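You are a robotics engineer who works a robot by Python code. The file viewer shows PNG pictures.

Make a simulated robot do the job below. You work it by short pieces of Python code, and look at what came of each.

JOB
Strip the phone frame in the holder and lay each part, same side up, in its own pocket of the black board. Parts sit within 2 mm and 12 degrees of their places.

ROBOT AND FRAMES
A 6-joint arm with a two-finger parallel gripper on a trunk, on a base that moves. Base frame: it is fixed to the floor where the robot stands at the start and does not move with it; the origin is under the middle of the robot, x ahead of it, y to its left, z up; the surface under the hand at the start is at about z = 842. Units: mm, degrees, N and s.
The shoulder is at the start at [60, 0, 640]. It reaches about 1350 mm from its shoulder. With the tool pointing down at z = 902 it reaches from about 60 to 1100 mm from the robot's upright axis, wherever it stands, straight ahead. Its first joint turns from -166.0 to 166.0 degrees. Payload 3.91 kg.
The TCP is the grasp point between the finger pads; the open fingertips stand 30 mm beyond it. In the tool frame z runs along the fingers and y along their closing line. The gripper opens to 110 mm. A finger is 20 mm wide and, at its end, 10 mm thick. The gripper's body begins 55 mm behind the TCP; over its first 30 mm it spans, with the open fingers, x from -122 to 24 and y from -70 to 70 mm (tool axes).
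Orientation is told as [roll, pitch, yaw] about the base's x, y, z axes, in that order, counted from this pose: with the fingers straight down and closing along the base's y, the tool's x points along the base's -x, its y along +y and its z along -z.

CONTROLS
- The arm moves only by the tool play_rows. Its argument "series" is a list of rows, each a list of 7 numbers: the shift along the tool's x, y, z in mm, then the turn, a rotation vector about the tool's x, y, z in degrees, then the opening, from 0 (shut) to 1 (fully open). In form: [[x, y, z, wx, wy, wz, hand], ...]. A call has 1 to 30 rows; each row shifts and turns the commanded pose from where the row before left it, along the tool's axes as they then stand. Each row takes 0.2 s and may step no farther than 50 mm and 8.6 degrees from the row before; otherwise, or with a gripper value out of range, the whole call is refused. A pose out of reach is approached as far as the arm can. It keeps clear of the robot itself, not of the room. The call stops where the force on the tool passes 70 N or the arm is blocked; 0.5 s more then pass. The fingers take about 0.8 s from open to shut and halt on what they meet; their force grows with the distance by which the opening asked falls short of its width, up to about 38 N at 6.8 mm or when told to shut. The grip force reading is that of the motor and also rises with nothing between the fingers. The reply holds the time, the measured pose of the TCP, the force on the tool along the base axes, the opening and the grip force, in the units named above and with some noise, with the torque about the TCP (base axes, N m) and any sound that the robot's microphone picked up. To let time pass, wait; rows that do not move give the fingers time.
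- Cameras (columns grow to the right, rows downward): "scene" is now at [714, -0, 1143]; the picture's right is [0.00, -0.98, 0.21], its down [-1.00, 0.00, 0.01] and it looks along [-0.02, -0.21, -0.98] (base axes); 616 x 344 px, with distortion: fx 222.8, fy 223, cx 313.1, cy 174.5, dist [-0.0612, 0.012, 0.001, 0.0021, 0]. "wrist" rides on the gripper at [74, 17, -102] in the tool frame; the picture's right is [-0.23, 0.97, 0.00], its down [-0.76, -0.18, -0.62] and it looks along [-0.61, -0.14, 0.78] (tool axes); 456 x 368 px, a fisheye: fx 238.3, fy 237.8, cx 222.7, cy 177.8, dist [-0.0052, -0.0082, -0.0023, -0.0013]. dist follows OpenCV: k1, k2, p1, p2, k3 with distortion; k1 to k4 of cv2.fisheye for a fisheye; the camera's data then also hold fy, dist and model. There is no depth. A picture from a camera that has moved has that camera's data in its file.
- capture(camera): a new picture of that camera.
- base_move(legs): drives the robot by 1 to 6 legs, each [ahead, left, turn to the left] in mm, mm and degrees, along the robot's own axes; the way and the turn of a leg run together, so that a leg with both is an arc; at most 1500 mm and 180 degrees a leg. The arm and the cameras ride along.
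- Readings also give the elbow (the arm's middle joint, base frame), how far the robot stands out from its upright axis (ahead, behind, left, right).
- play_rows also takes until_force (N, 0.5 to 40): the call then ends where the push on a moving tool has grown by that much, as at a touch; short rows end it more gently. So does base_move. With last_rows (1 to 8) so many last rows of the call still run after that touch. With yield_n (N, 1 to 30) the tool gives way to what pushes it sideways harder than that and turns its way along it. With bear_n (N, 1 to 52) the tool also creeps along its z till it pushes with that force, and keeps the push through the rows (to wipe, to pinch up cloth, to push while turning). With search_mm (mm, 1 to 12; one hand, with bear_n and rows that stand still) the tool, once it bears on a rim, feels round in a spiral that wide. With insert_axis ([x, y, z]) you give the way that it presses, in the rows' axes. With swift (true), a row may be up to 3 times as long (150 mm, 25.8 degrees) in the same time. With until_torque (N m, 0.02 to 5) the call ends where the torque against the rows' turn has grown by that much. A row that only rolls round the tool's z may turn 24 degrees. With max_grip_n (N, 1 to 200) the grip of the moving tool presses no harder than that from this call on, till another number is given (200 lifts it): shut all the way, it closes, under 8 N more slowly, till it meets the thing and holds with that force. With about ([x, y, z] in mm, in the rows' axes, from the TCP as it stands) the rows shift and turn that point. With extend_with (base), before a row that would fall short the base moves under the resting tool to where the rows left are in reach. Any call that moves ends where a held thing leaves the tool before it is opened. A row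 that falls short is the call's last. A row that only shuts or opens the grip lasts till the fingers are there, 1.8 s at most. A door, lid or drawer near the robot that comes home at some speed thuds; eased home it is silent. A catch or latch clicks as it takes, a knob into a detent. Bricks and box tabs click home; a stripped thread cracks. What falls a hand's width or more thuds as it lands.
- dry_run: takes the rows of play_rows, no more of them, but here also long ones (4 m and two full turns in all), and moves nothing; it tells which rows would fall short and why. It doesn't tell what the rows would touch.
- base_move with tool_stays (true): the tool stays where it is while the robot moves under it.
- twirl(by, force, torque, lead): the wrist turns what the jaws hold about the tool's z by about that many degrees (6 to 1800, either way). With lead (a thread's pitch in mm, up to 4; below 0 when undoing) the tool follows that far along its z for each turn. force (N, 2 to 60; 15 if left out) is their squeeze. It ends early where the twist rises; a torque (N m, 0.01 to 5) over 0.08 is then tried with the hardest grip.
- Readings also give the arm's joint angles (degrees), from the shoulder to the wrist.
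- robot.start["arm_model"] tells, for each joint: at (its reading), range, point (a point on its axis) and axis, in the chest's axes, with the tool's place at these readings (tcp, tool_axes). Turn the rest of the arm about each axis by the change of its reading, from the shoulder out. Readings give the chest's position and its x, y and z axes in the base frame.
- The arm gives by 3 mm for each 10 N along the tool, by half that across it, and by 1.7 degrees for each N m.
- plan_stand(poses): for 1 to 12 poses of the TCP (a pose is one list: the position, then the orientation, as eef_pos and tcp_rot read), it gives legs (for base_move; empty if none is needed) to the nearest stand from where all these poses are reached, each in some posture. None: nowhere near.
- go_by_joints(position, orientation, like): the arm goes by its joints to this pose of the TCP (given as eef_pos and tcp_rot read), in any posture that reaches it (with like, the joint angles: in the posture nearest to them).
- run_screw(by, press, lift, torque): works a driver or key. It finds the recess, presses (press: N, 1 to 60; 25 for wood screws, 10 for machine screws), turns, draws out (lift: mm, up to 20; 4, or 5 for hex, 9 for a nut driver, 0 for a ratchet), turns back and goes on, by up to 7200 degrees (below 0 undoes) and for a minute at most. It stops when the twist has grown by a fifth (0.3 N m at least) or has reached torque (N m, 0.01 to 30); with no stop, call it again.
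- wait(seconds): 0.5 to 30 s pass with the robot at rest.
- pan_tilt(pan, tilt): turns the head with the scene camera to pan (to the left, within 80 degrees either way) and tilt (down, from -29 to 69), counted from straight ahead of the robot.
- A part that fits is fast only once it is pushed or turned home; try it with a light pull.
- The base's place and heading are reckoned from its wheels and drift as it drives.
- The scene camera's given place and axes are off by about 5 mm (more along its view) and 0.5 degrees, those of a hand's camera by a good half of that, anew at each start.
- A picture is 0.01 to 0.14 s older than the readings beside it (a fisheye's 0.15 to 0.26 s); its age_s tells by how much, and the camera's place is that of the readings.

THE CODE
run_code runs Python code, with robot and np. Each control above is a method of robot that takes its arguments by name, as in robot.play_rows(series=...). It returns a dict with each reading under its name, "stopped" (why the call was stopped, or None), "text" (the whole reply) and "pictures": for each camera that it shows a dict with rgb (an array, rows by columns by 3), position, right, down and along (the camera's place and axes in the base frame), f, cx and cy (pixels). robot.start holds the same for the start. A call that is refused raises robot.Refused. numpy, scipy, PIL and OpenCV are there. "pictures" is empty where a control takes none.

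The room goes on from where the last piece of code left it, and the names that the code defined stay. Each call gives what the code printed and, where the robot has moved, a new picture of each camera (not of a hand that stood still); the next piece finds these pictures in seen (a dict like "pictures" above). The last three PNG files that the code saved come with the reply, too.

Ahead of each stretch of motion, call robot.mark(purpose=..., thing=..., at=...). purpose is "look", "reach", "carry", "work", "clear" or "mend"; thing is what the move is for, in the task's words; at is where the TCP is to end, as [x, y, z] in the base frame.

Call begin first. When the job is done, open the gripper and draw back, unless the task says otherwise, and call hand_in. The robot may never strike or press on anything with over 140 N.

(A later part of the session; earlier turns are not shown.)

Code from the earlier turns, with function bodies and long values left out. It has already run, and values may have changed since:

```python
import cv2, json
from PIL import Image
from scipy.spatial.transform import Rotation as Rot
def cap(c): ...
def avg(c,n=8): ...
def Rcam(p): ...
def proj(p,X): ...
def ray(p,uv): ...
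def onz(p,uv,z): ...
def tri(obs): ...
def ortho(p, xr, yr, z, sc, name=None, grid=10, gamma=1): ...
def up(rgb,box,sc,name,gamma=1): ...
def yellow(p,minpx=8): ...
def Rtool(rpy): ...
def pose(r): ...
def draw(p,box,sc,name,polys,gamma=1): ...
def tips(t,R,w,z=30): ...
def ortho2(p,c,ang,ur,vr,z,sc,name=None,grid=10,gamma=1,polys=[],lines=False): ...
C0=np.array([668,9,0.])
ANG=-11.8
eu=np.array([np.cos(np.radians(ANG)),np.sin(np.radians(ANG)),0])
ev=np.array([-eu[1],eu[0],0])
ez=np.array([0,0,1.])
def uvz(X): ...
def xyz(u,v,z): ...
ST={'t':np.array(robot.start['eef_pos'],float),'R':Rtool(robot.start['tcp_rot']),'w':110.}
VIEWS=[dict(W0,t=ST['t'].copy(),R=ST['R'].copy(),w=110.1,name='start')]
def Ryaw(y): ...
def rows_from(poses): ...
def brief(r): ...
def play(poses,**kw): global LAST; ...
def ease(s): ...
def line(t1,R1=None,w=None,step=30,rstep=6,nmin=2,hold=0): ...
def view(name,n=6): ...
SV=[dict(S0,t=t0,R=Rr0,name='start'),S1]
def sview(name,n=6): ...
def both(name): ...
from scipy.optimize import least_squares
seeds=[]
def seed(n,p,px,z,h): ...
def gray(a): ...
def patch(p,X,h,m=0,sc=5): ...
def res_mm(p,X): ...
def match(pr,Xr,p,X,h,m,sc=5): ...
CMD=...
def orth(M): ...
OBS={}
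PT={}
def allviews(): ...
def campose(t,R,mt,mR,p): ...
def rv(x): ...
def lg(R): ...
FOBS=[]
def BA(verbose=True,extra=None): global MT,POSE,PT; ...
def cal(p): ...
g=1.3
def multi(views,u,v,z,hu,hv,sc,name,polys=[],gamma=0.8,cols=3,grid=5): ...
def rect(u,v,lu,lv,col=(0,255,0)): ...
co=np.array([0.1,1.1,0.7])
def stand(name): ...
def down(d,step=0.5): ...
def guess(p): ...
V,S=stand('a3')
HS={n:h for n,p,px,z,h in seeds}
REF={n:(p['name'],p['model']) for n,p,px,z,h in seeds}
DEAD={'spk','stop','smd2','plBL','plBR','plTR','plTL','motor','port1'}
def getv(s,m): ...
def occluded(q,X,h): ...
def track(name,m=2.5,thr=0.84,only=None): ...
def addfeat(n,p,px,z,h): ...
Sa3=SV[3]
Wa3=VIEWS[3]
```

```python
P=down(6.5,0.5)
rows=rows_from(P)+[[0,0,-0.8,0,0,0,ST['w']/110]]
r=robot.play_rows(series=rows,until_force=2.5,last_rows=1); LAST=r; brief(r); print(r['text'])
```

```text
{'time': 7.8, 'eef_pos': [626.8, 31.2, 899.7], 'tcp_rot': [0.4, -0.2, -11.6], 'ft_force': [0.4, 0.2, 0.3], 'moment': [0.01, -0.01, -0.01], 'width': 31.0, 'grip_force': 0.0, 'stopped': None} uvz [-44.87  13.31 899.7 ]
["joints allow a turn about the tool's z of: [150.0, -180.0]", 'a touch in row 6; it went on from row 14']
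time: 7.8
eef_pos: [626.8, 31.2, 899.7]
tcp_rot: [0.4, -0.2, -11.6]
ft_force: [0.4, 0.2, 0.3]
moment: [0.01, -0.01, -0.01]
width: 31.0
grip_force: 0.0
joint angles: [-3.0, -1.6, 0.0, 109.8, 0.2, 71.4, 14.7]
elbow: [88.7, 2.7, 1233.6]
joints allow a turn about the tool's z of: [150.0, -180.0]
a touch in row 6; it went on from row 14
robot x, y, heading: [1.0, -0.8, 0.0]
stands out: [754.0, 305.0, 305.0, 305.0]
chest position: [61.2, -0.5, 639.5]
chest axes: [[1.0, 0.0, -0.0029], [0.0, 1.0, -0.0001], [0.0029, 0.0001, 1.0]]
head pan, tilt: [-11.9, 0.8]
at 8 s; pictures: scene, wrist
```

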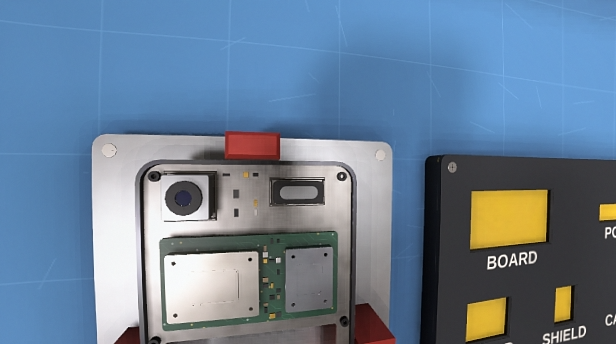

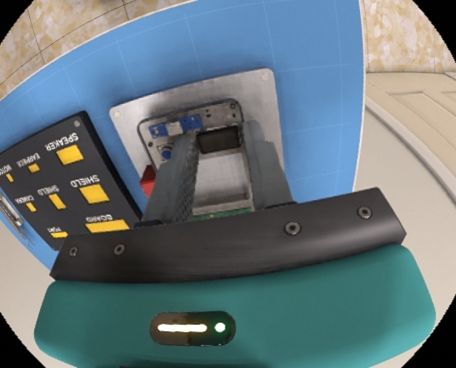

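```python
V,S=both('a4'); POSE['a4']=(POSE['a3'][0]-ez*1.7,POSE['a3'][1])
track('a4'); BA(1)
print(uvz(POSE['a3'][0]),uvz(POSE['a4'][0]))
draw(cal(V),np.array([165,95,285,185]),10,'a.png',tips(*POSE['a4'],V['w']+2.6)+[(np.array([xyz(a,b,870.8) for a,b in rect(-44,13,14,26)[0]]),(0,255,0))],0.7)
multi([SV[1],SV[2],SV[3],SV[4]],55,22,866.3,20,14,18,'b.png',[],cols=2,gamma=1,grid=2)
```

```text
mount w [0.06 0.47 0.34 0.32 0.3  0.4 ] [0.45 0.44 0.57 0.13 0.14 0.18]
mount s [-2.32 -1.31 -2.12 -0.1  -0.18 -0.02] [0.64 0.46 0.62 0.13 0.14 0.2 ]
cmd off [ 0.03 -0.01  0.31]
start [ 0.49  0.58  0.11  0.09 -0.   -0.01] vs cmd [ 0.39 -0.52 -0.59] [-0.01  0.1  -0.01]
a1 [ 0.04  0.29  0.5   0.03 -0.02  0.04] vs cmd [-0.07  0.32  0.8 ] [-0.05  0.09  0.04]
a2 [-0.35 -0.58 -0.22 -0.16  0.18 -0.03] vs cmd [-0.14  0.11  0.18] [ 0.18 -0.2   0.07]
a3 [-0.37  0.39 -0.21 -0.03  0.22  0.04] vs cmd [-0.06  0.07  0.89] [ 0.22 -0.04  0.04]
a4 [ 0.56 -0.7  -0.14 -0.12 -0.12 -0.32] vs cmd  
('start', 'radial') 30 rms 0.10 []
('a1', 'radial') 30 rms 0.13 []
('a2', 'radial') 26 rms 0.11 []
('start', 'fisheye') 17 rms 0.17 []
('a1', 'fisheye') 19 rms 0.28 []
('a2', 'fisheye') 16 rms 0.32 []
('a3', 'radial') 21 rms 0.06 []
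('a3', 'fisheye') 9 rms 0.10 []
('a4', 'radial') 21 rms 0.15 []
('a4', 'fisheye') 9 rms 0.41 []
[-44.07318613  13.05387188 900.88987349] [-44.17401226  12.73710901 899.55524394]
at 8 s; pictures: a.png, b.png
```

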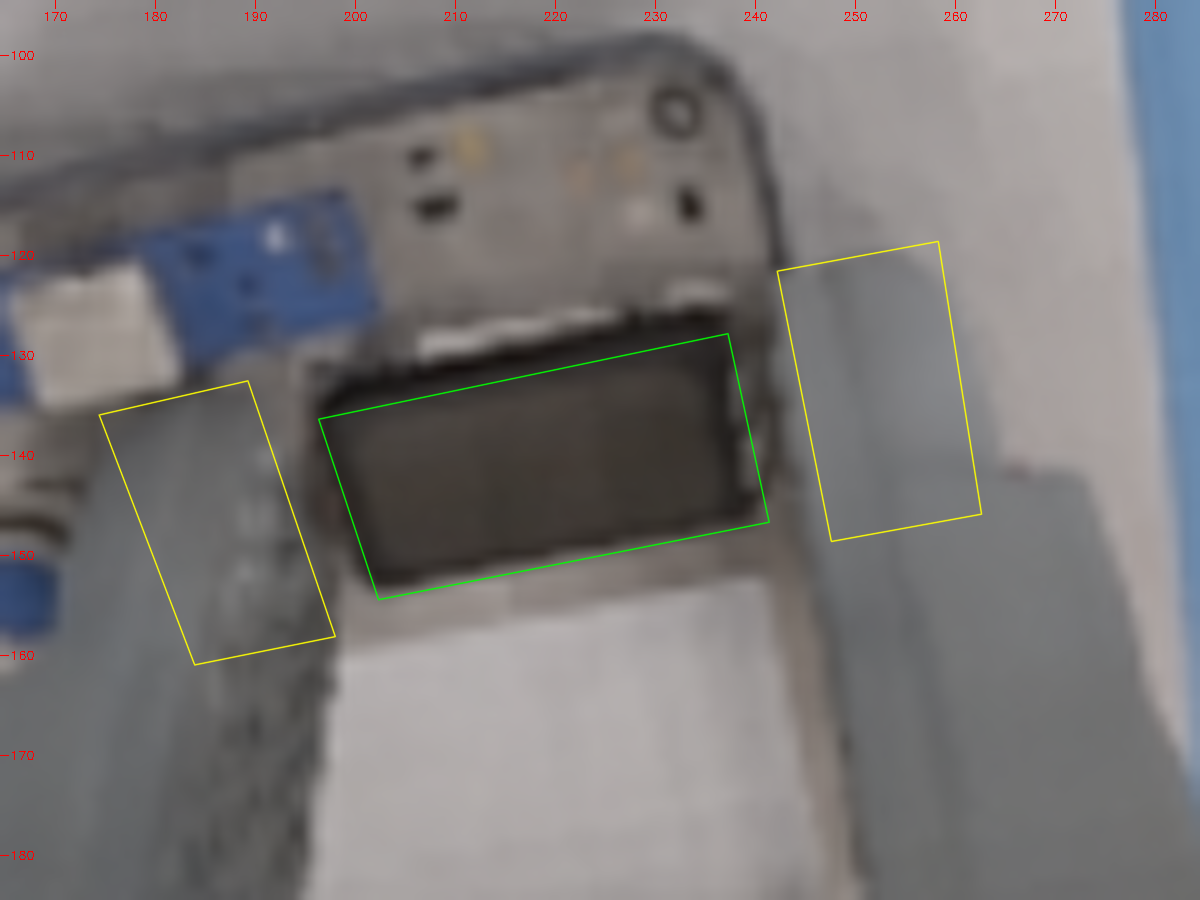

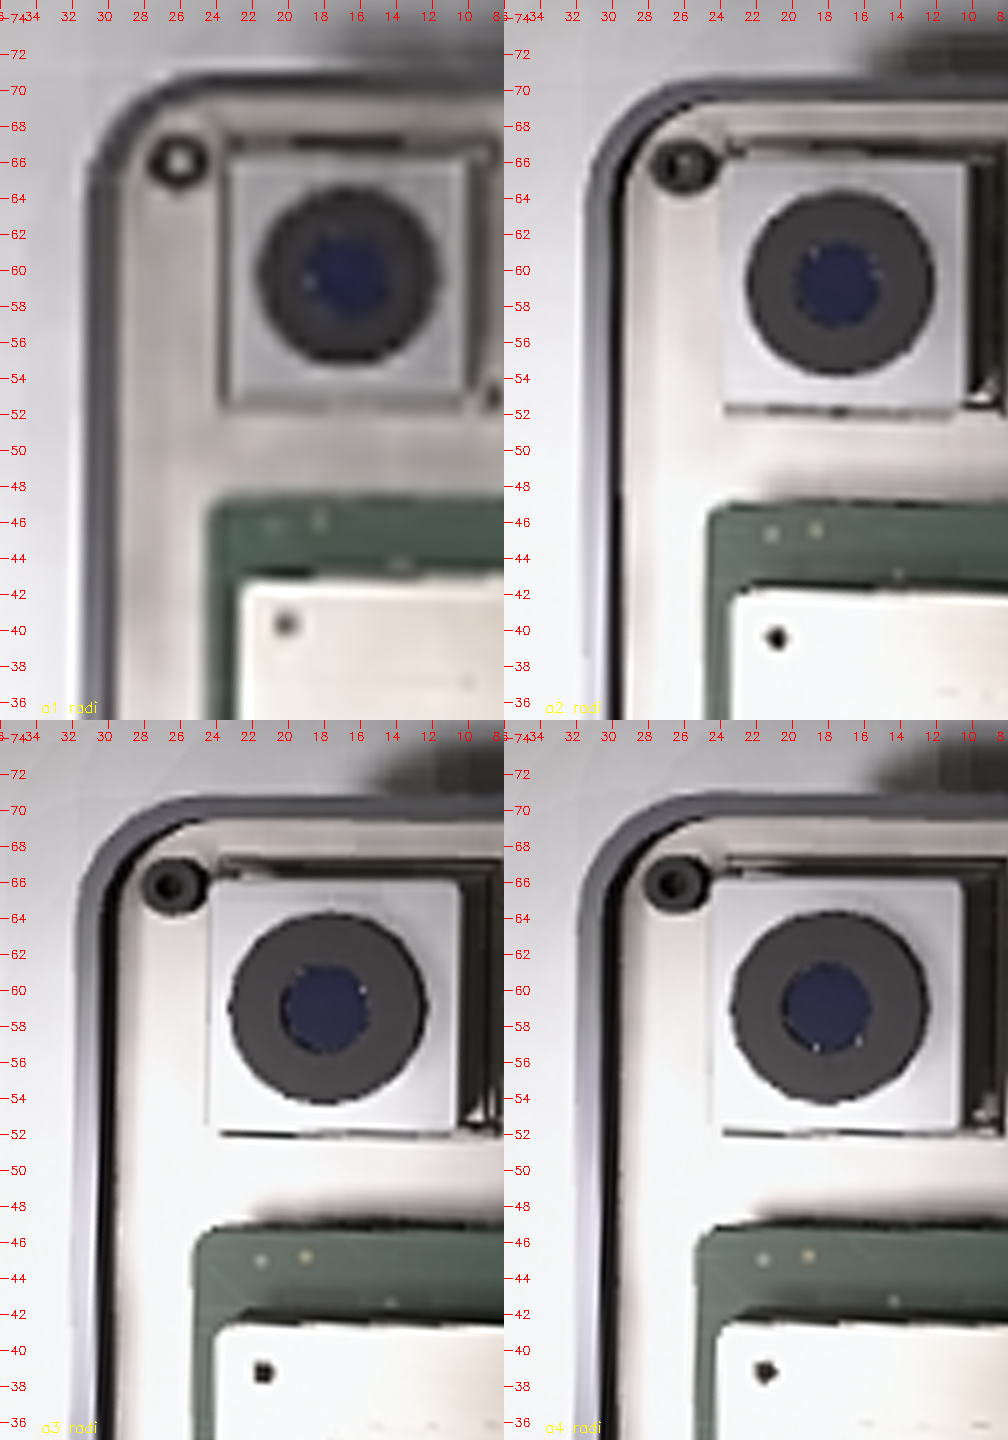

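```python
ST['t']=POSE['a4'][0].copy(); ST['t'][:2]=xyz(-44,13,0)[:2]
t1=ST['t']-ez*0.6
r=play([(t1,ST['R'],31),(t1,ST['R'],0),(t1,ST['R'],0)],max_grip_n=12)
V,S=stand('a5'); guess(V); track('a5'); BA(1)
print(uvz(POSE['a5'][0]))
draw(cal(V),np.array([165,95,285,185]),10,'a.png',tips(*POSE['a5'],V['w']+2.6),0.7)
```

```text
{'time': 8.8, 'eef_pos': [626.9, 31.5, 899.7], 'tcp_rot': [0.1, 0.0, -11.7], 'ft_force': [-2.4, 0.1, 0.2], 'moment': [0.0, 0.07, -0.01], 'width': 25.4, 'grip_force': 9.7, 'stopped': None} uvz [-44.83  13.62 899.7 ]
['mean force: [-2.8, 0.62, 1.27]', "joints allow a turn about the tool's z of: [150.0, -180.0]"]
mount w [0.   0.43 0.28 0.33 0.27 0.41] [0.45 0.43 0.57 0.13 0.14 0.18]
mount s [-2.39 -1.35 -2.07 -0.08 -0.21 -0.02] [0.62 0.46 0.62 0.12 0.13 0.2 ]
cmd off [-0.07  0.04  0.44]
start [ 0.47  0.59  0.16  0.08 -0.01 -0.  ] vs cmd [ 0.37 -0.51 -0.54] [-0.02  0.09 -0.  ]
a1 [-0.01  0.33  0.52  0.02 -0.02  0.05] vs cmd [-0.11  0.36  0.82] [-0.05  0.1   0.05]
a2 [-0.42 -0.52 -0.23 -0.16  0.18 -0.02] vs cmd [-0.22  0.17  0.17] [ 0.17 -0.19  0.08]
a3 [-0.47  0.47 -0.26 -0.05  0.21  0.05] vs cmd [-0.16  0.15  0.84] [ 0.21 -0.05  0.05]
a4 [ 0.47 -0.62 -0.19 -0.13 -0.13 -0.32] vs cmd  
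a5 [ 0.47 -0.73  0.21  0.07  0.07 -0.11] vs cmd [-0.22  0.05  0.96] [ 0.17  0.05 -0.01]
('start', 'radial') 30 rms 0.10 []
('a1', 'radial') 30 rms 0.13 []
('a2', 'radial') 26 rms 0.11 []
('start', 'fisheye') 17 rms 0.17 []
('a1', 'fisheye') 19 rms 0.28 []
('a2', 'fisheye') 16 rms 0.33 []
('a3', 'radial') 21 rms 0.07 []
('a3', 'fisheye') 9 rms 0.09 []
('a4', 'radial') 21 rms 0.15 []
('a4', 'fisheye') 9 rms 0.41 []
('a5', 'radial') 21 rms 0.05 []
('a5', 'fisheye') 9 rms 0.06 []
[-44.22290462  13.00548418 899.91282078]
at 9 s; pictures: scene, wrist, a.png
```

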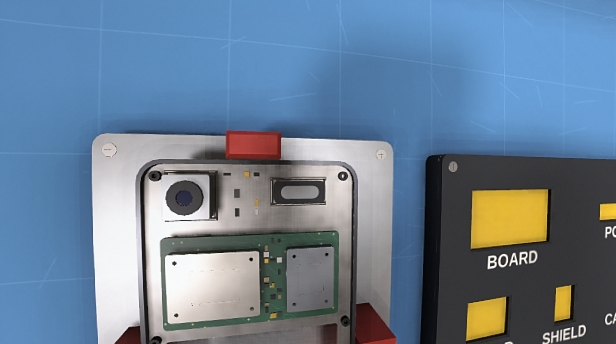

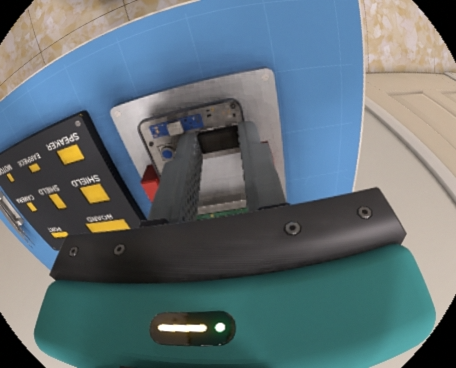

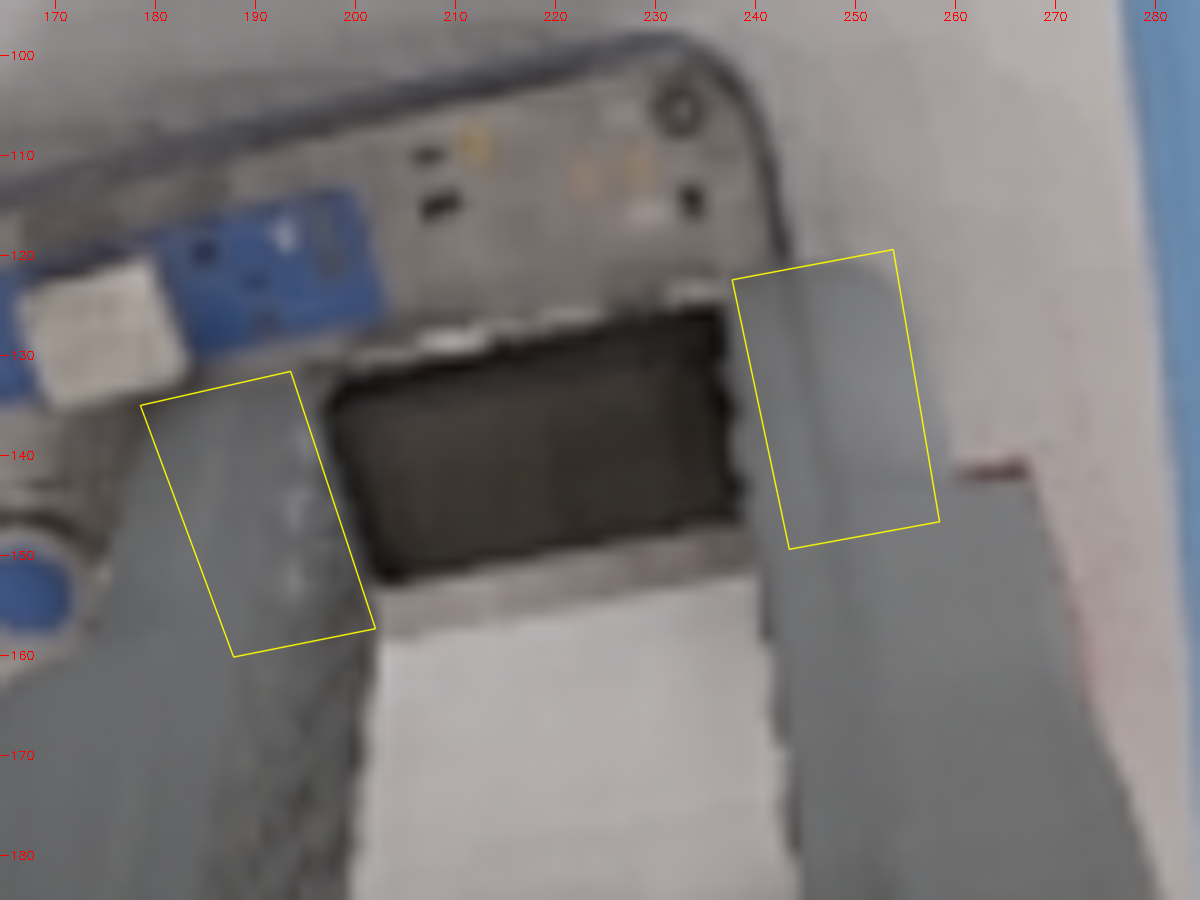

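```python
# the wrist pictures are 0.2 s old: drop those taken while the hand was still settling
for k in list(OBS):
    if k[2]=='fisheye' and k[1] in('a4',): del OBS[k]
BA(0)
POCK={'board':(45.5,-131,30,56),'port':(45,-217,11,36),'sh1':(-7,-117,22,28),'sh2':(-7,-172,22,17),'cam':(-7,-226,15,15),'spk':(-53,-116.5,16,28),'ear':(-53,-172,9,18),'mot':(-53,-226,12,12)}
def yv_(im): return (im[...,0]+im[...,1])/2-im[...,2]
def edges(p,k,z,sc=8):
    u,v,lu,lv=POCK[k]; c=cal(p); X=xyz(u,v,z)
    if occluded(p,X,(lu/2+1,lv/2+1)): return None
    im,ok=patch(c,X,(lu/2+3.5,lv/2+3.5),0,sc)
    if not ok: return None
    y=yv_(im); nu,nv=y.shape; out=[]
    for ax,n,m,ctr in((0,nu,nv,u),(1,nv,nu,v)):
        half=int(((lv if ax==0 else lu)/2-2.5)*sc)
        pr=y[:,m//2-half:m//2+half+1].mean(1) if ax==0 else y[m//2-half:m//2+half+1].mean(0)
        lo=np.median(np.r_[pr[:6],pr[-6:]]); hi=np.median(pr[n//2-int(2.5*sc):n//2+int(2.5*sc)]); th=(lo+hi)/2
        idx=np.nonzero(pr>th)[0]; a,b=idx[0],idx[-1]
        if a==0 or b==n-1: return None
        a=a-(pr[a]-th)/(pr[a]-pr[a-1]); b=b+(pr[b]-th)/(pr[b]-pr[b+1])
        out+=[ctr+(a-(n-1)/2)/sc,ctr+(b-(n-1)/2)/sc]
    return np.array(out)
def fitpockets(zt,views=None,keys=None,pr=True):
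    res={}
    for k in (keys or POCK):
        A=[];B=[];Wt=[]
        for p in (views or allviews()):
            if k in FILLED.get(p['name'],[]): continue
            c=cal(p); X=xyz(*POCK[k][:2],zt)
            if (X-c['position'])@c['along']<10 or res_mm(c,X)>1.8: continue
            e=edges(p,k,zt)
            if e is None: continue
            cp=uvz(c['position']); h=cp[2]-zt
            for j in range(4):
                s=(e[j]-cp[j//2])/h; far=s*(1 if j%2 else -1)>0
                row=np.zeros(6); row[j]=1; row[4]=-s if far else 0; row[5]=(1 if j%2 else -1)*(p['model']=='fisheye')
                A.append(row);B.append(e[j]);Wt.append(1/res_mm(c,X))
        A=np.array(A);B=np.array(B);Wt=np.array(Wt)
        x=np.linalg.lstsq(np.vstack([A*Wt[:,None],[0,0,0,0,.1,0],[0,0,0,0,0,1]]),np.r_[B*Wt,.15,0],rcond=None)[0]
        res[k]=((x[0]+x[1])/2,(x[2]+x[3])/2,x[1]-x[0],x[3]-x[2],x[4])
        if pr: print(k,np.round(res[k],2),'n',len(B)//4,'rms %.2f'%np.std(A@x-B))
    return res
FILLED={}
PK=fitpockets(853.5)
multi([SV[1],SV[2],SV[3],VIEWS[3]],-5,-125,853.5,70,35,5,'a.png',[rect(*PK[k][:4]) for k in PK],cols=4,grid=10)
```

```text
board [  43.17 -130.99   29.04   56.      2.39] n 6 rms 0.15
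port [  42.86 -216.86   10.06   35.48    1.93] n 3 rms 0.11
sh1 [  -8.85 -117.16   21.74   28.35    3.03] n 8 rms 0.42
sh2 [  -8.9  -172.67   21.51   16.95    2.29] n 6 rms 0.09
cam [  -9.07 -226.58   14.26   14.56    1.93] n 3 rms 0.14
spk [ -54.93 -116.94   15.66   28.41    3.  ] n 8 rms 0.39
ear [ -55.05 -172.69    9.16   18.55    2.95] n 4 rms 0.28
mot [ -55.03 -226.42   11.69   12.25    2.29] n 2 rms 0.11
at 9 s; pictures: a.png
```

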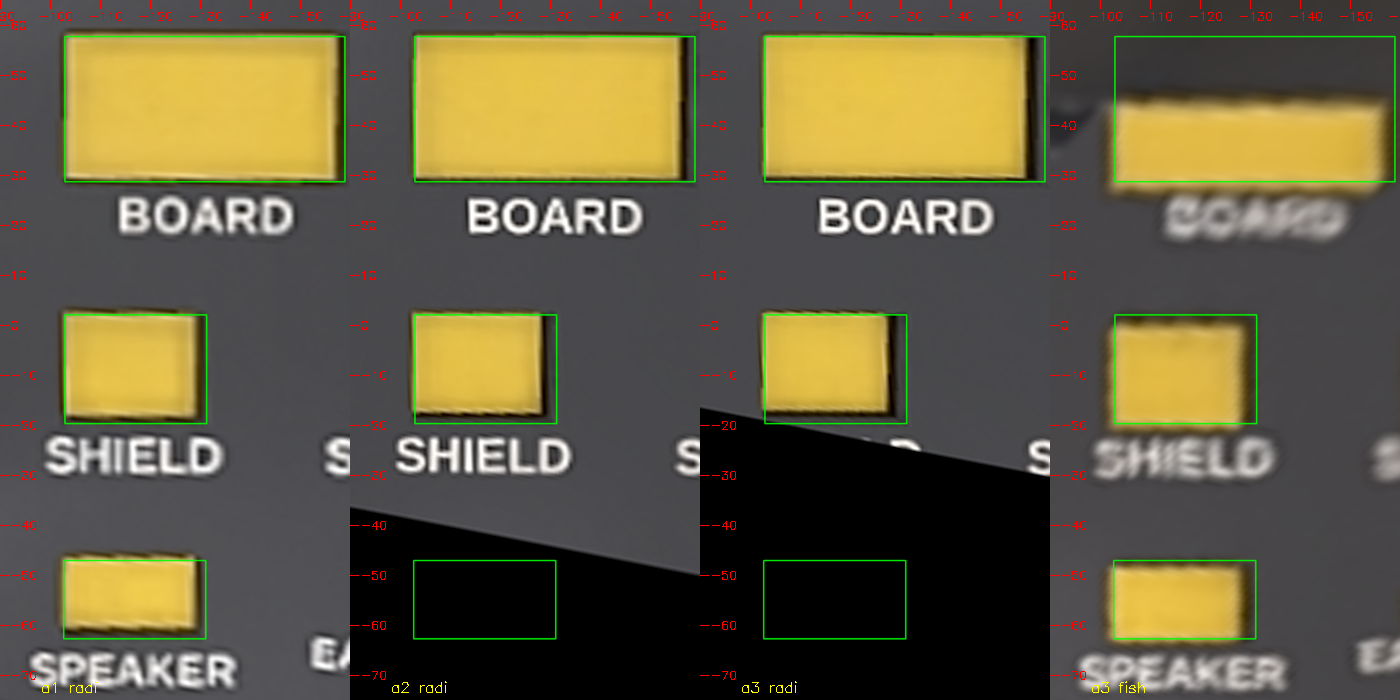

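```python
a=SV[5]['rgb'].copy(); a=np.clip((a-20)*3,0,255)
up(a,(455,180,565,344),7,'b.png')
robot.mark(purpose='carry',thing='speaker',at=[float(x) for x in xyz(-55,-117,887)])
r=play(line(ST['t']+ez*10,step=2.5,hold=1))
V=avg('wrist',4); up(V['rgb'],(165,95,285,185),10,'a.png',0.7)
```

```text
{'time': 9.9, 'eef_pos': [628.5, 32.0, 907.3], 'tcp_rot': [0.1, -0.1, -11.7], 'ft_force': [-0.7, -0.1, -0.2], 'moment': [0.0, -0.01, -0.01], 'width': 25.4, 'grip_force': 9.5, 'stopped': None} uvz [-43.37  14.44 907.3 ]
["joints allow a turn about the tool's z of: [150.0, -180.0]", 'heard: pop']
at 10 s; pictures: scene, wrist, b.png, a.png
```

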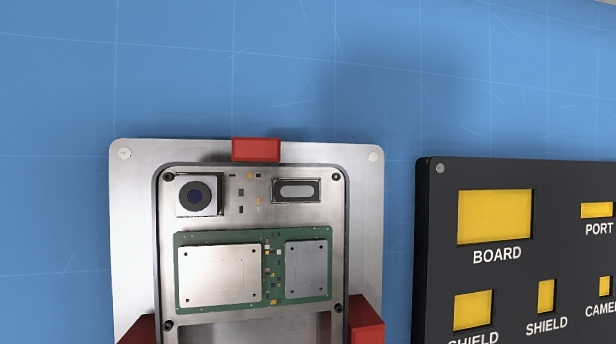

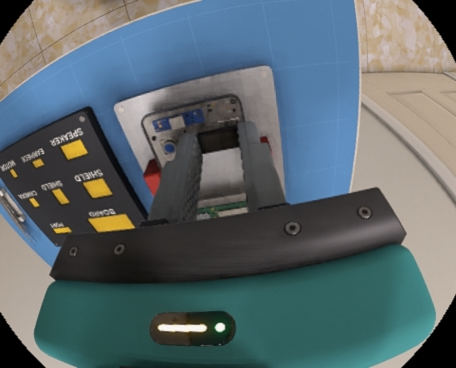

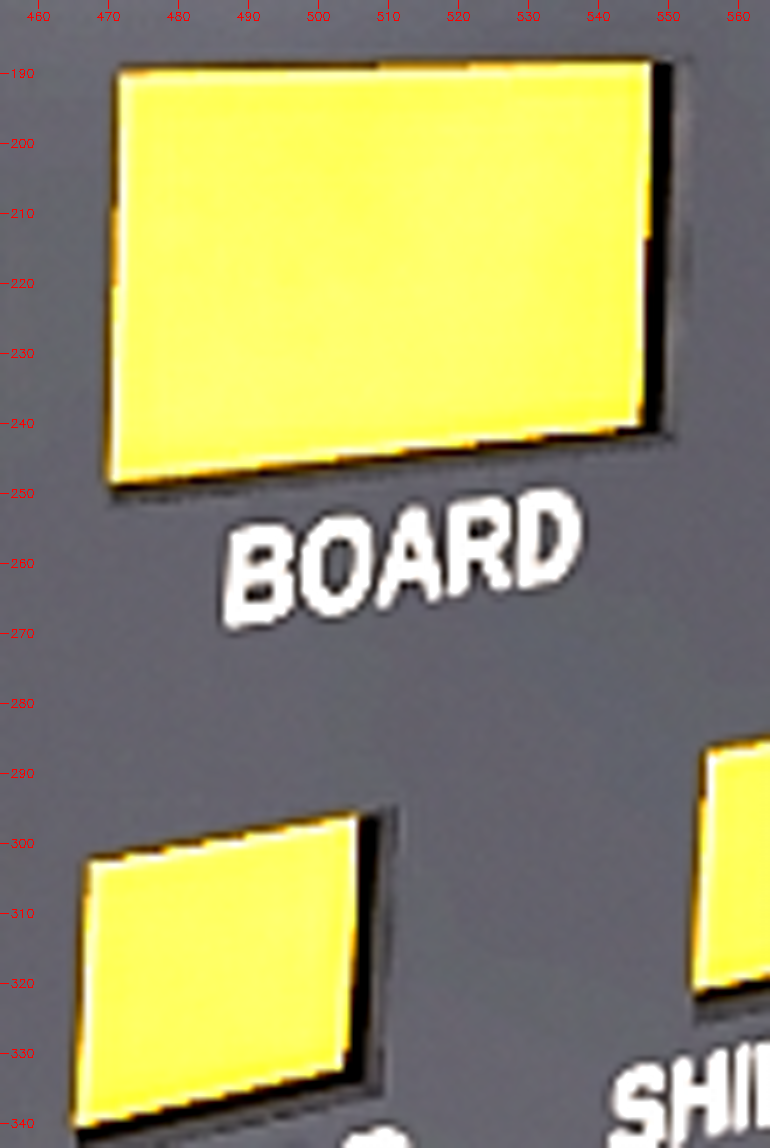

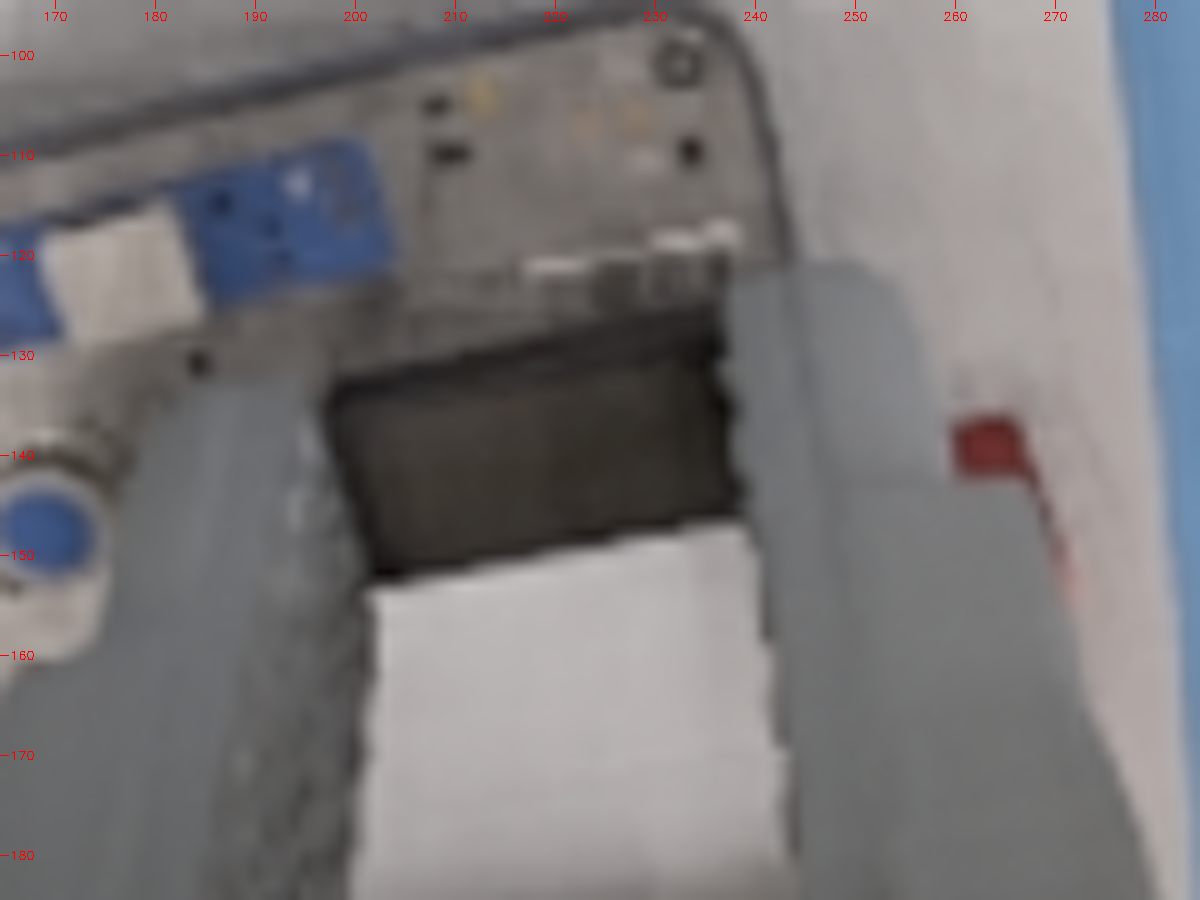

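```python
def locate(name,use=('fisheye','radial'),pr=True):
    vs=[q for q in allviews() if q['name']==name]; t0,Rb=vs[0]['t'],vs[0]['R']
    def fun(x,det=False):
        t,R=t0+x[:3],rv(x[3:])@Rb; r=[x[:3]/.6,x[3:]/.22]; D=[]
        for q in vs:
            if q['model'] not in use: continue
            fs=[f for f in PT if (f,name,q['model']) in OBS]
            if not fs: continue
            e=proj(campose(t,R,*MT[q['model']],q),np.array([PT[f] for f in fs]))-np.array([OBS[(f,name,q['model'])] for f in fs])
            D.append((q['model'],len(fs),round(float(np.sqrt((e**2).mean())),2)))
            e=e/.25; nn=np.linalg.norm(e,axis=1,keepdims=True); r.append((e/(1+(nn/2)**2)**.25).ravel())
        return D if det else np.concatenate(r)
    x=least_squares(fun,np.zeros(6)).x; POSE[name]=(t0+x[:3],rv(x[3:])@Rb)
    t,R=POSE[name]
    if pr: print(name,'tips',uvz(t+R[:,2]*30).round(2),'cmd tips',uvz(ST['t']+ST['R'][:,2]*30).round(2),'rot vs cmd',lg(R@ST['R'].T).round(2),fun(x,True))
    return POSE[name]
def look(name):
    V,S=both(name); POSE[name]=(V['t'],V['R']); track(name,m=3.5); locate(name,pr=False); track(name,m=1.5); locate(name); return V,S
def arc(t1,R1=None,w=None,up0=20,up1=20,step=25,rstep=6,hold=2,wfrac=(0,1),rfrac=(0.1,0.9),nmin=4):
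    t0,Ra,w0=ST['t'],ST['R'],ST['w']; R1=Ra if R1 is None else R1; w=w0 if w is None else w; t1=np.array(t1,float)
    c=[t0,t0+ez*up0,t1+ez*up1,t1]; s=np.linspace(0,1,200)[:,None]
    B=(1-s)**3*c[0]+3*(1-s)**2*s*c[1]+3*(1-s)*s**2*c[2]+s**3*c[3]
    L=np.r_[0,np.cumsum(np.linalg.norm(np.diff(B,axis=0),axis=1))]
    rvv=Rot.from_matrix(Ra.T@R1).as_rotvec(); ang=np.degrees(np.linalg.norm(rvv))
    n=max(nmin,int(np.ceil(1.5*L[-1]/step)),int(np.ceil(1.5*ang/rstep/(rfrac[1]-rfrac[0]))))
    P=[]
    for i in range(1,n+1):
        f=i/n; l=ease(f)*L[-1]; t=np.array([np.interp(l,L,B[:,j]) for j in range(3)])
        fr=ease(np.clip((f-rfrac[0])/(rfrac[1]-rfrac[0]),0,1)); fw=np.clip((f-wfrac[0])/(wfrac[1]-wfrac[0]),0,1)
        P.append((t,Ra@Rot.from_rotvec(rvv*fr).as_matrix(),w0+(w-w0)*fw))
    return P+[P[-1]]*hold
V,S=look('a6')
ST['t'][:2]=0.5*(ST['t'][:2]+POSE['a6'][0][:2])
P=arc(xyz(-55,-117,893),up0=22,up1=35,step=30)
print(np.array([uvz(p[0]) for p in P]).round(1))
r=play(P)
V,S=look('b1')
def box3(u,v,lu,lv,z,col=(0,255,0)): return (np.array([xyz(a,b,z) for a,b in rect(u,v,lu,lv)[0]]),col)
draw(cal(V),np.array([165,95,285,185]),10,'a.png',[box3(*PK['spk'][:4],853.3)],0.7)
```

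```text
a6 tips [-43.87  13.36 877.76] cmd tips [-44.    13.   878.96] rot vs cmd [ 0.07 -0.26  0.01] [('radial', 22, 0.11), ('fisheye', 8, 0.49)]
[[ -44.2   10.2  914.3]
 [ -45.5   -5.1  920.3]
 [ -47.5  -28.3  922.8]
 [ -49.8  -55.1  922.1]
 [ -52.   -81.6  918. ]
 [ -53.9 -103.6  910.1]
 [ -54.9 -115.6  899.1]
 [ -55.  -117.   893. ]
 [ -55.  -117.   893. ]
 [ -55.  -117.   893. ]]
{'time': 12.0, 'eef_pos': [589.9, -94.1, 893.0], 'tcp_rot': [0.0, 0.0, -11.8], 'ft_force': [-0.5, 0.6, -0.3], 'moment': [0.02, -0.03, -0.01], 'width': 25.4, 'grip_force': 9.9, 'stopped': None} uvz [ -55.37 -116.89  893.  ]
['mean force: [0.31, 0.56, -0.03]', "joints allow a turn about the tool's z of: [170.0, -170.0]"]
b1 tips [ -55.33 -117.04  863.86] cmd tips [ -55. -117.  863.] rot vs cmd [ 0.03  0.22 -0.04] [('radial', 4, 0.33), ('fisheye', 8, 0.43)]
at 12 s; pictures: scene, wrist, a.png
```

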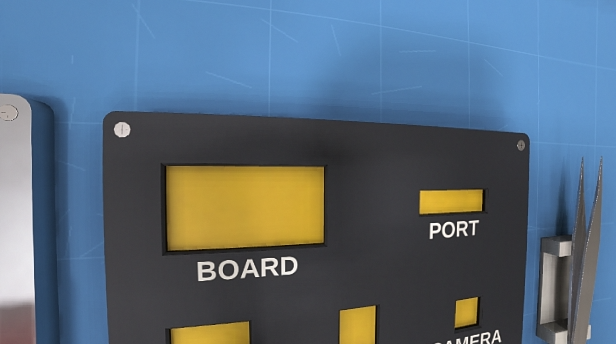

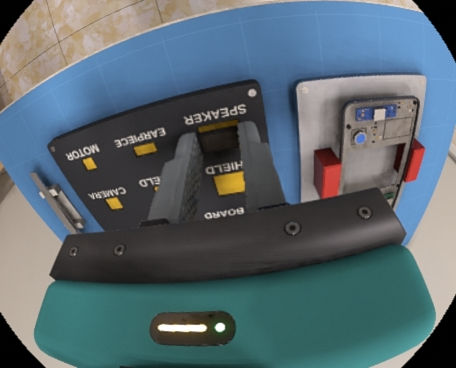

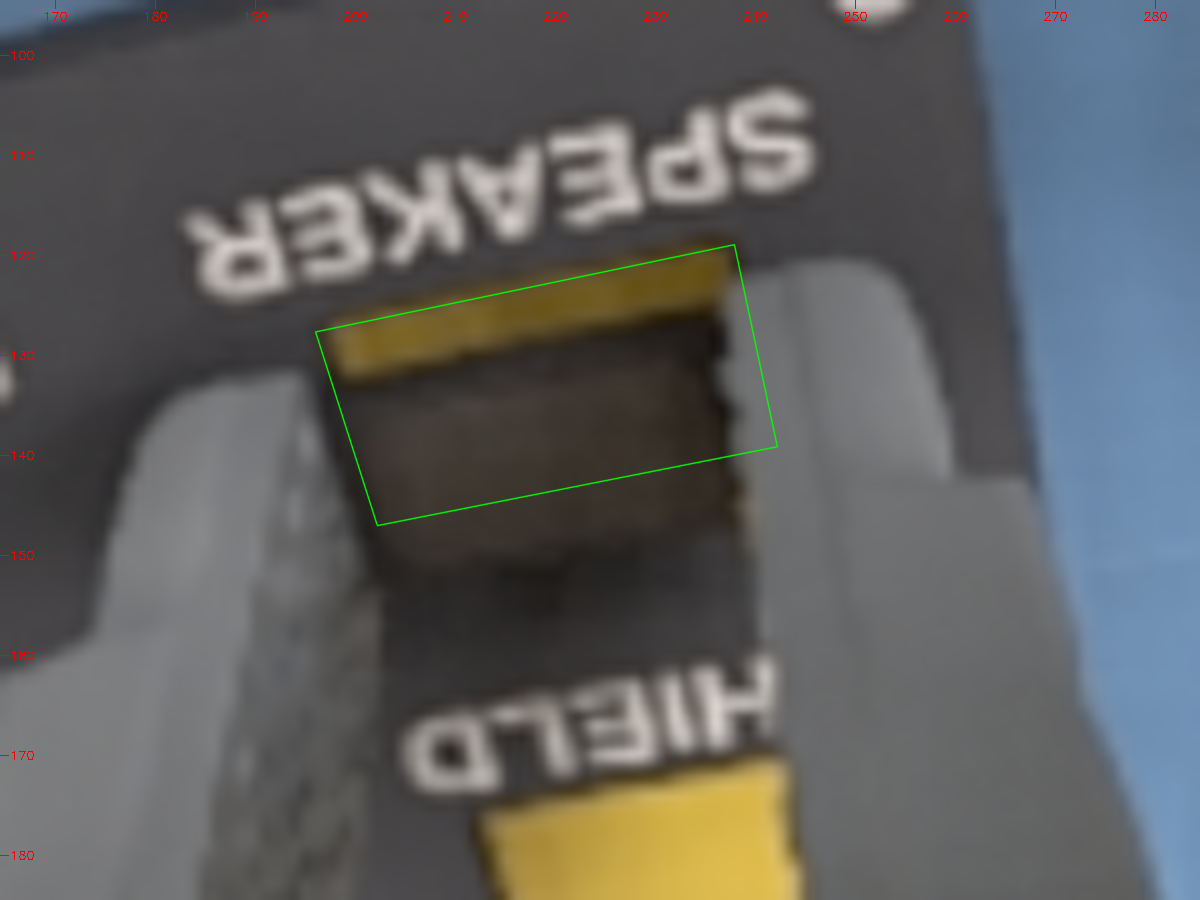

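```python
for k in list(OBS):
    if k[2]=='fisheye' and k[1] in('a6',): del OBS[k]
Sb1=getv('b1','radial')
addfeat('tB',Sb1,(207,271),853.6,(3.5,4)); addfeat('tD',Sb1,(287,266),853.6,(3.5,4))
for s_ in ['start','a1','a2','a3','a5','a6']: track(s_,only=['tB','tD'])
CMD['b1']=(ST['t'].copy(),ST['R'].copy())
BA(2)
FILLED['b1']=['spk']
PK=fitpockets(853.5)
t,R=POSE['b1']; print('tips',uvz(t+R[:,2]*30))
def toolbox(t,R,x,y,lx,ly,z,col=(0,255,255)): return (np.array([[x+a*lx/2,y+b*ly/2,z] for a,b in((1,1),(1,-1),(-1,-1),(-1,1))])@R.T+t,col)
V=getv('b1','fisheye')
draw(cal(V),np.array([180,105,260,165]),15,'a.png',[box3(*PK['spk'][:4],853.3),toolbox(t,R,0,0,14,26,29.2),toolbox(t,R,0,0,14,26,34.5,(255,0,255))],0.55)
up(Sb1['rgb'],(150,150,340,290),7,'b.png',0.6)
```

```text
mount w [0.02 0.13 0.22 0.46 0.27 0.4 ] [0.43 0.34 0.56 0.1  0.13 0.12]
mount s [-2.24 -1.24 -1.91  0.01 -0.17  0.09] [0.51 0.35 0.6  0.1  0.13 0.13]
cmd off [-0.04  0.13  0.32]
start [ 0.5   0.6   0.14  0.06 -0.01 -0.03] vs cmd [ 0.4  -0.5  -0.56] [-0.04  0.09 -0.03]
a1 [-0.    0.37  0.44  0.04 -0.03  0.02] vs cmd [-0.1   0.4   0.74] [-0.04  0.09  0.02]
a2 [-0.37 -0.38 -0.32 -0.13  0.14 -0.05] vs cmd [-0.16  0.3   0.08] [ 0.2  -0.23  0.05]
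a3 [-0.4   0.65 -0.39 -0.02  0.14  0.03] vs cmd [-0.09  0.33  0.71] [ 0.24 -0.11  0.03]
a4 [ 0.57 -0.64 -0.   -0.14  0.06 -0.19] vs cmd  
a5 [ 0.54 -0.54  0.06  0.08 -0.   -0.12] vs cmd [-0.15  0.24  0.81] [ 0.18 -0.02 -0.02]
a6 [-0.58 -0.93  0.84  0.13  0.05 -0.1 ] vs cmd  
b1 [ 0.18 -0.14  0.14 -0.02  0.06 -0.02] vs cmd [-0.15  0.04  0.14] [-0.02  0.06 -0.02]
('start', 'radial') 32 rms 0.09 []
('a1', 'radial') 33 rms 0.13 []
('a2', 'radial') 28 rms 0.11 []
('start', 'fisheye') 17 rms 0.18 []
('a1', 'fisheye') 19 rms 0.29 []
('a2', 'fisheye') 16 rms 0.31 []
('a3', 'radial') 23 rms 0.05 []
('a3', 'fisheye') 9 rms 0.04 []
('a4', 'radial') 21 rms 0.06 []
('a5', 'radial') 23 rms 0.06 []
('a5', 'fisheye') 9 rms 0.11 []
('a6', 'radial') 24 rms 0.04 []
('b1', 'radial') 6 rms 0.06 []
('b1', 'fisheye') 8 rms 0.07 []
    s1a [ 41.13  19.33 872.56] 7
    s1b [ 41.18  -2.03 872.85] 6
    s1c [ 26.18  19.21 873.08] 7
    s1d [ 25.97  -1.98 872.78] 7
    s2a [ 41.11 -14.86 872.7 ] 6
    s2b [ 41.14 -24.95 873.2 ] 6
    s2c [ 25.95 -14.77 872.8 ] 6
    s2d [ 26.1  -24.89 873.19] 7
   lens [ 59.65  16.16 872.47] 9
    ear [ 60.59 -16.78 871.27] 7
   smd1 [ 57.06   2.59 866.82] 7
   pcb1 [ 40.35  -8.25 870.88] 7
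   pcb2 [ 21.63  -8.47 870.51] 7
   scTR [ 65.52 -31.69 868.06] 8
    scR [ 14.58 -33.15 867.66] 9
    bTL [ 69.43 -90.81 853.42] 9
    bTR [  69.2  -255.3   853.09] 5
    bBL [-78.87 -90.56 852.78] 8
    bBR [ -79.27 -254.49  852.87] 5
 tBOARD [  21.76 -130.31  853.26] 9
  tPORT [  31.21 -216.49  853.12] 7
   tSH1 [ -26.36 -116.65  852.82] 8
   tSH2 [ -26.51 -172.16  853.07] 7
   tCAM [ -23.05 -226.26  853.07] 6
   tSPK [ -69.58 -116.38  852.69] 8
   tEAR [ -66.05 -172.58  852.66] 6
   tMOT [ -67.53 -226.54  852.73] 6
   smd3 [-47.03  -8.89 866.77] 3
   smd4 [-35.89  -9.07 866.94] 5
   smd5 [-63.3   11.43 866.61] 6
   scBL [-64.48  26.36 866.53] 6
   scBR [-51.94 -31.79 867.45] 7
   smd6 [ 66.07  -1.93 866.66] 6
   smd7 [ 55.49  -3.52 867.43] 6
   via1 [ 46.05  19.15 870.02] 5
   scTL [ 65.64  26.51 867.23] 6
  portL [-6.0930e+01 -8.1000e-01  8.7039e+02] 3
   smd8 [-58.4   25.9  866.63] 4
 motorc [-42.39 -22.34 869.98] 2
  portR [-61.44 -22.85 870.56] 5
     tB [  21.73 -116.71  853.24] 7
     tD [  21.51 -144.23  853.25] 7
board [  43.22 -130.73   28.99   55.71    2.81] n 8 rms 0.26
port [  43.03 -216.43   10.14   36.11    2.57] n 4 rms 0.16
sh1 [  -8.74 -116.81   22.08   28.76    3.38] n 10 rms 0.48
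sh2 [  -8.62 -172.15   21.83   17.75    2.81] n 7 rms 0.19
cam [  -9.04 -226.57   15.15   16.03    3.17] n 5 rms 0.32
spk [ -54.89 -116.69   15.76   28.62    3.31] n 9 rms 0.41
ear [ -54.91 -172.41    9.24   18.81    3.23] n 5 rms 0.42
mot [ -55.17 -226.85   12.78   14.23    4.15] n 3 rms 0.23
tips [ -55.18628762 -117.01036185  863.14368113]
at 12 s; pictures: a.png, b.png
```

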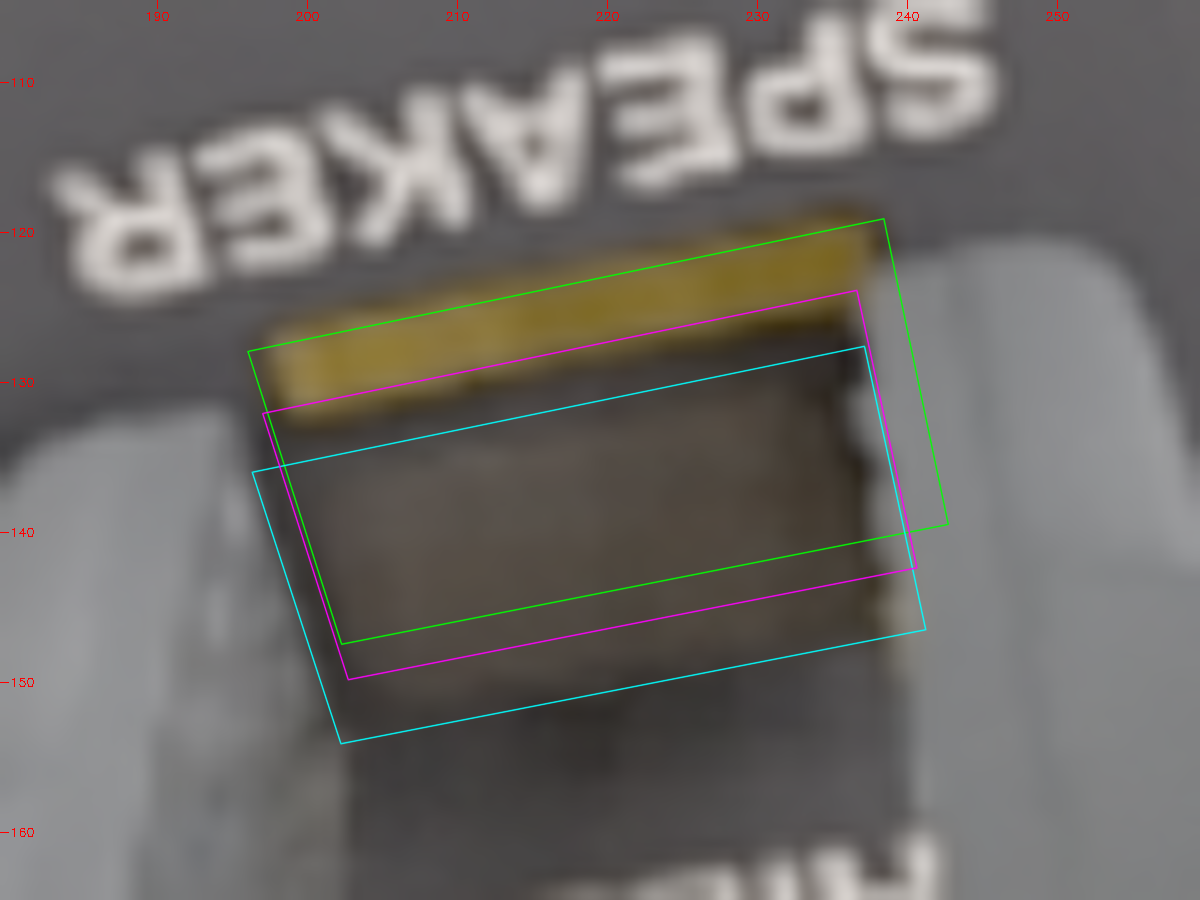

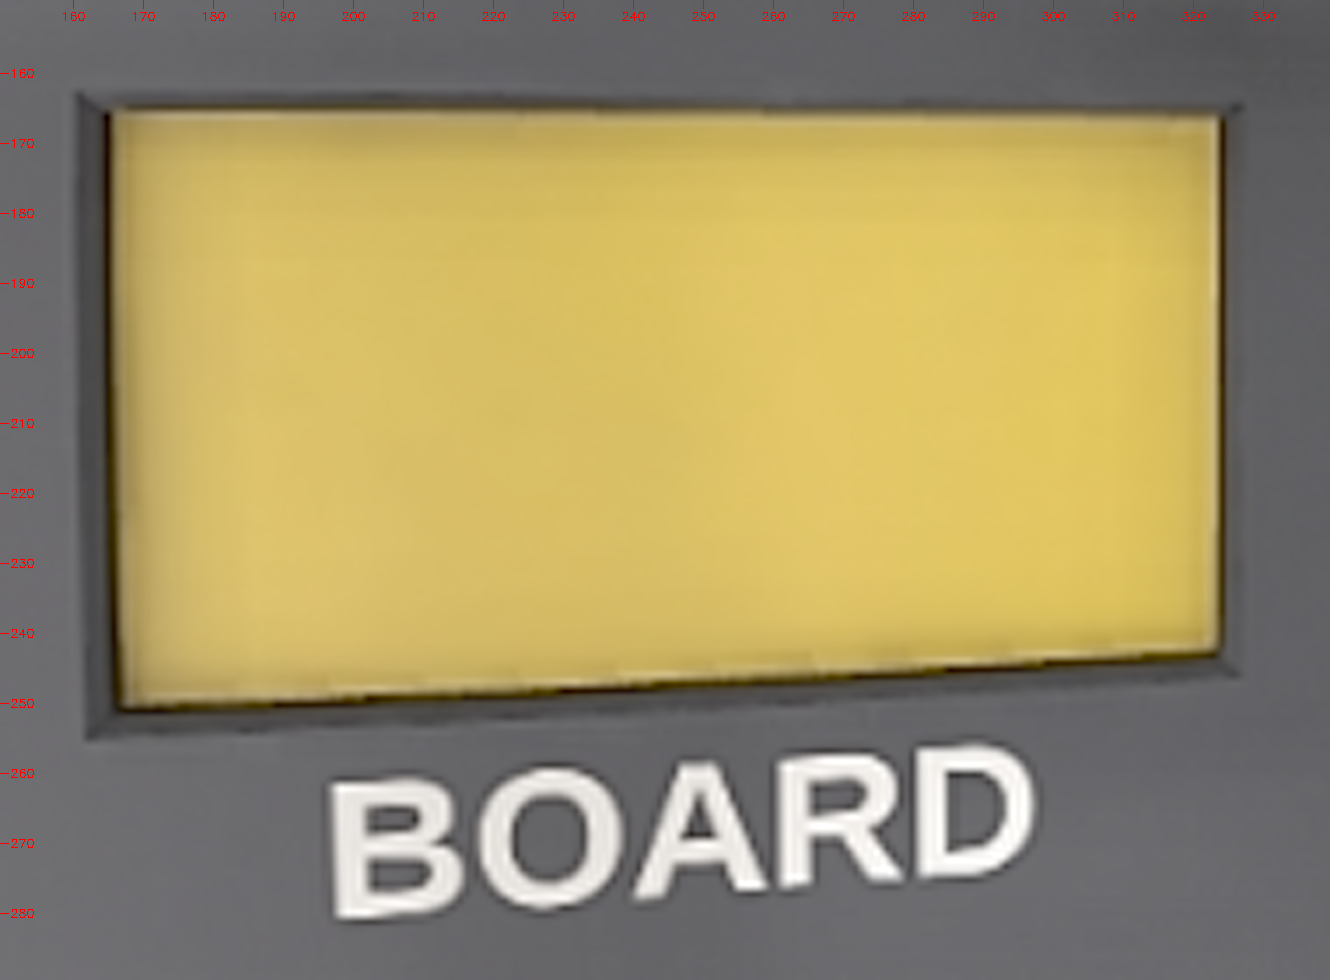

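```python
def tipsof(name): t,R=POSE[name]; return uvz(t+R[:,2]*30)
def touchdown(t_fast,d,f=2.5,step=0.5,back=0,fstep=3):
    P=line(t_fast,step=fstep,nmin=1) if t_fast is not None else []
    t=P[-1][0] if P else ST['t']; n=int(round(d/step))
    P+=[(t-ez*step*(i+1),ST['R'],ST['w']) for i in range(n)]
    rows=rows_from(P); kw={}
    if back: rows+=[[0,0,-back,0,0,0,ST['w']/110],[0,0,0,0,0,0,ST['w']/110]]; kw=dict(last_rows=2)
    global LAST
    r=robot.play_rows(series=rows,until_force=f,**kw); LAST=r; brief(r); print('rows z',[round(float(p[0][2]),1) for p in P])
    ST['t']=P[-1][0].copy(); ST['t'][2]=r['eef_pos'][2]
    return r
r=touchdown(ST['t']+0.3*eu+0.5*ev-ez*6.5,5,f=3)
V,S=look('b2')
t,R=POSE['b2']
draw(cal(V),np.array([180,105,260,165]),15,'a.png',[box3(*PK['spk'][:4],853.0),toolbox(t,R,0,0,14,26,29.2)],0.55)
```

```text
{'time': 15.1, 'eef_pos': [590.3, -95.0, 883.3], 'tcp_rot': [0.0, 0.0, -11.8], 'ft_force': [0.6, 0.5, 1.0], 'moment': [0.04, -0.02, 0.02], 'width': 25.4, 'grip_force': 9.7, 'stopped': "stopped in row 13: the force on the tool changed by as much as was asked; the commanded pose now lies on the row's line, as far along as the tool got"} uvz [ -54.79 -117.69  883.3 ]
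["joints allow a turn about the tool's z of: [170.0, -170.0]", "stopped in row 13: the force on the tool changed by as much as was asked; the commanded pose now lies on the row's line, as far along as the tool got"]
rows z [891.3, 888.2, 886.5, 886.0, 885.5, 885.0, 884.5, 884.0, 883.5, 883.0, 882.5, 882.0, 881.5]
b2 tips [ -54.8  -116.58  853.52] cmd tips [ -54.7 -116.5  853.3] rot vs cmd [-0.07 -0.12  0.03] [('radial', 6, 0.17), ('fisheye', 7, 0.42)]
at 15 s; pictures: scene, wrist, a.png
```

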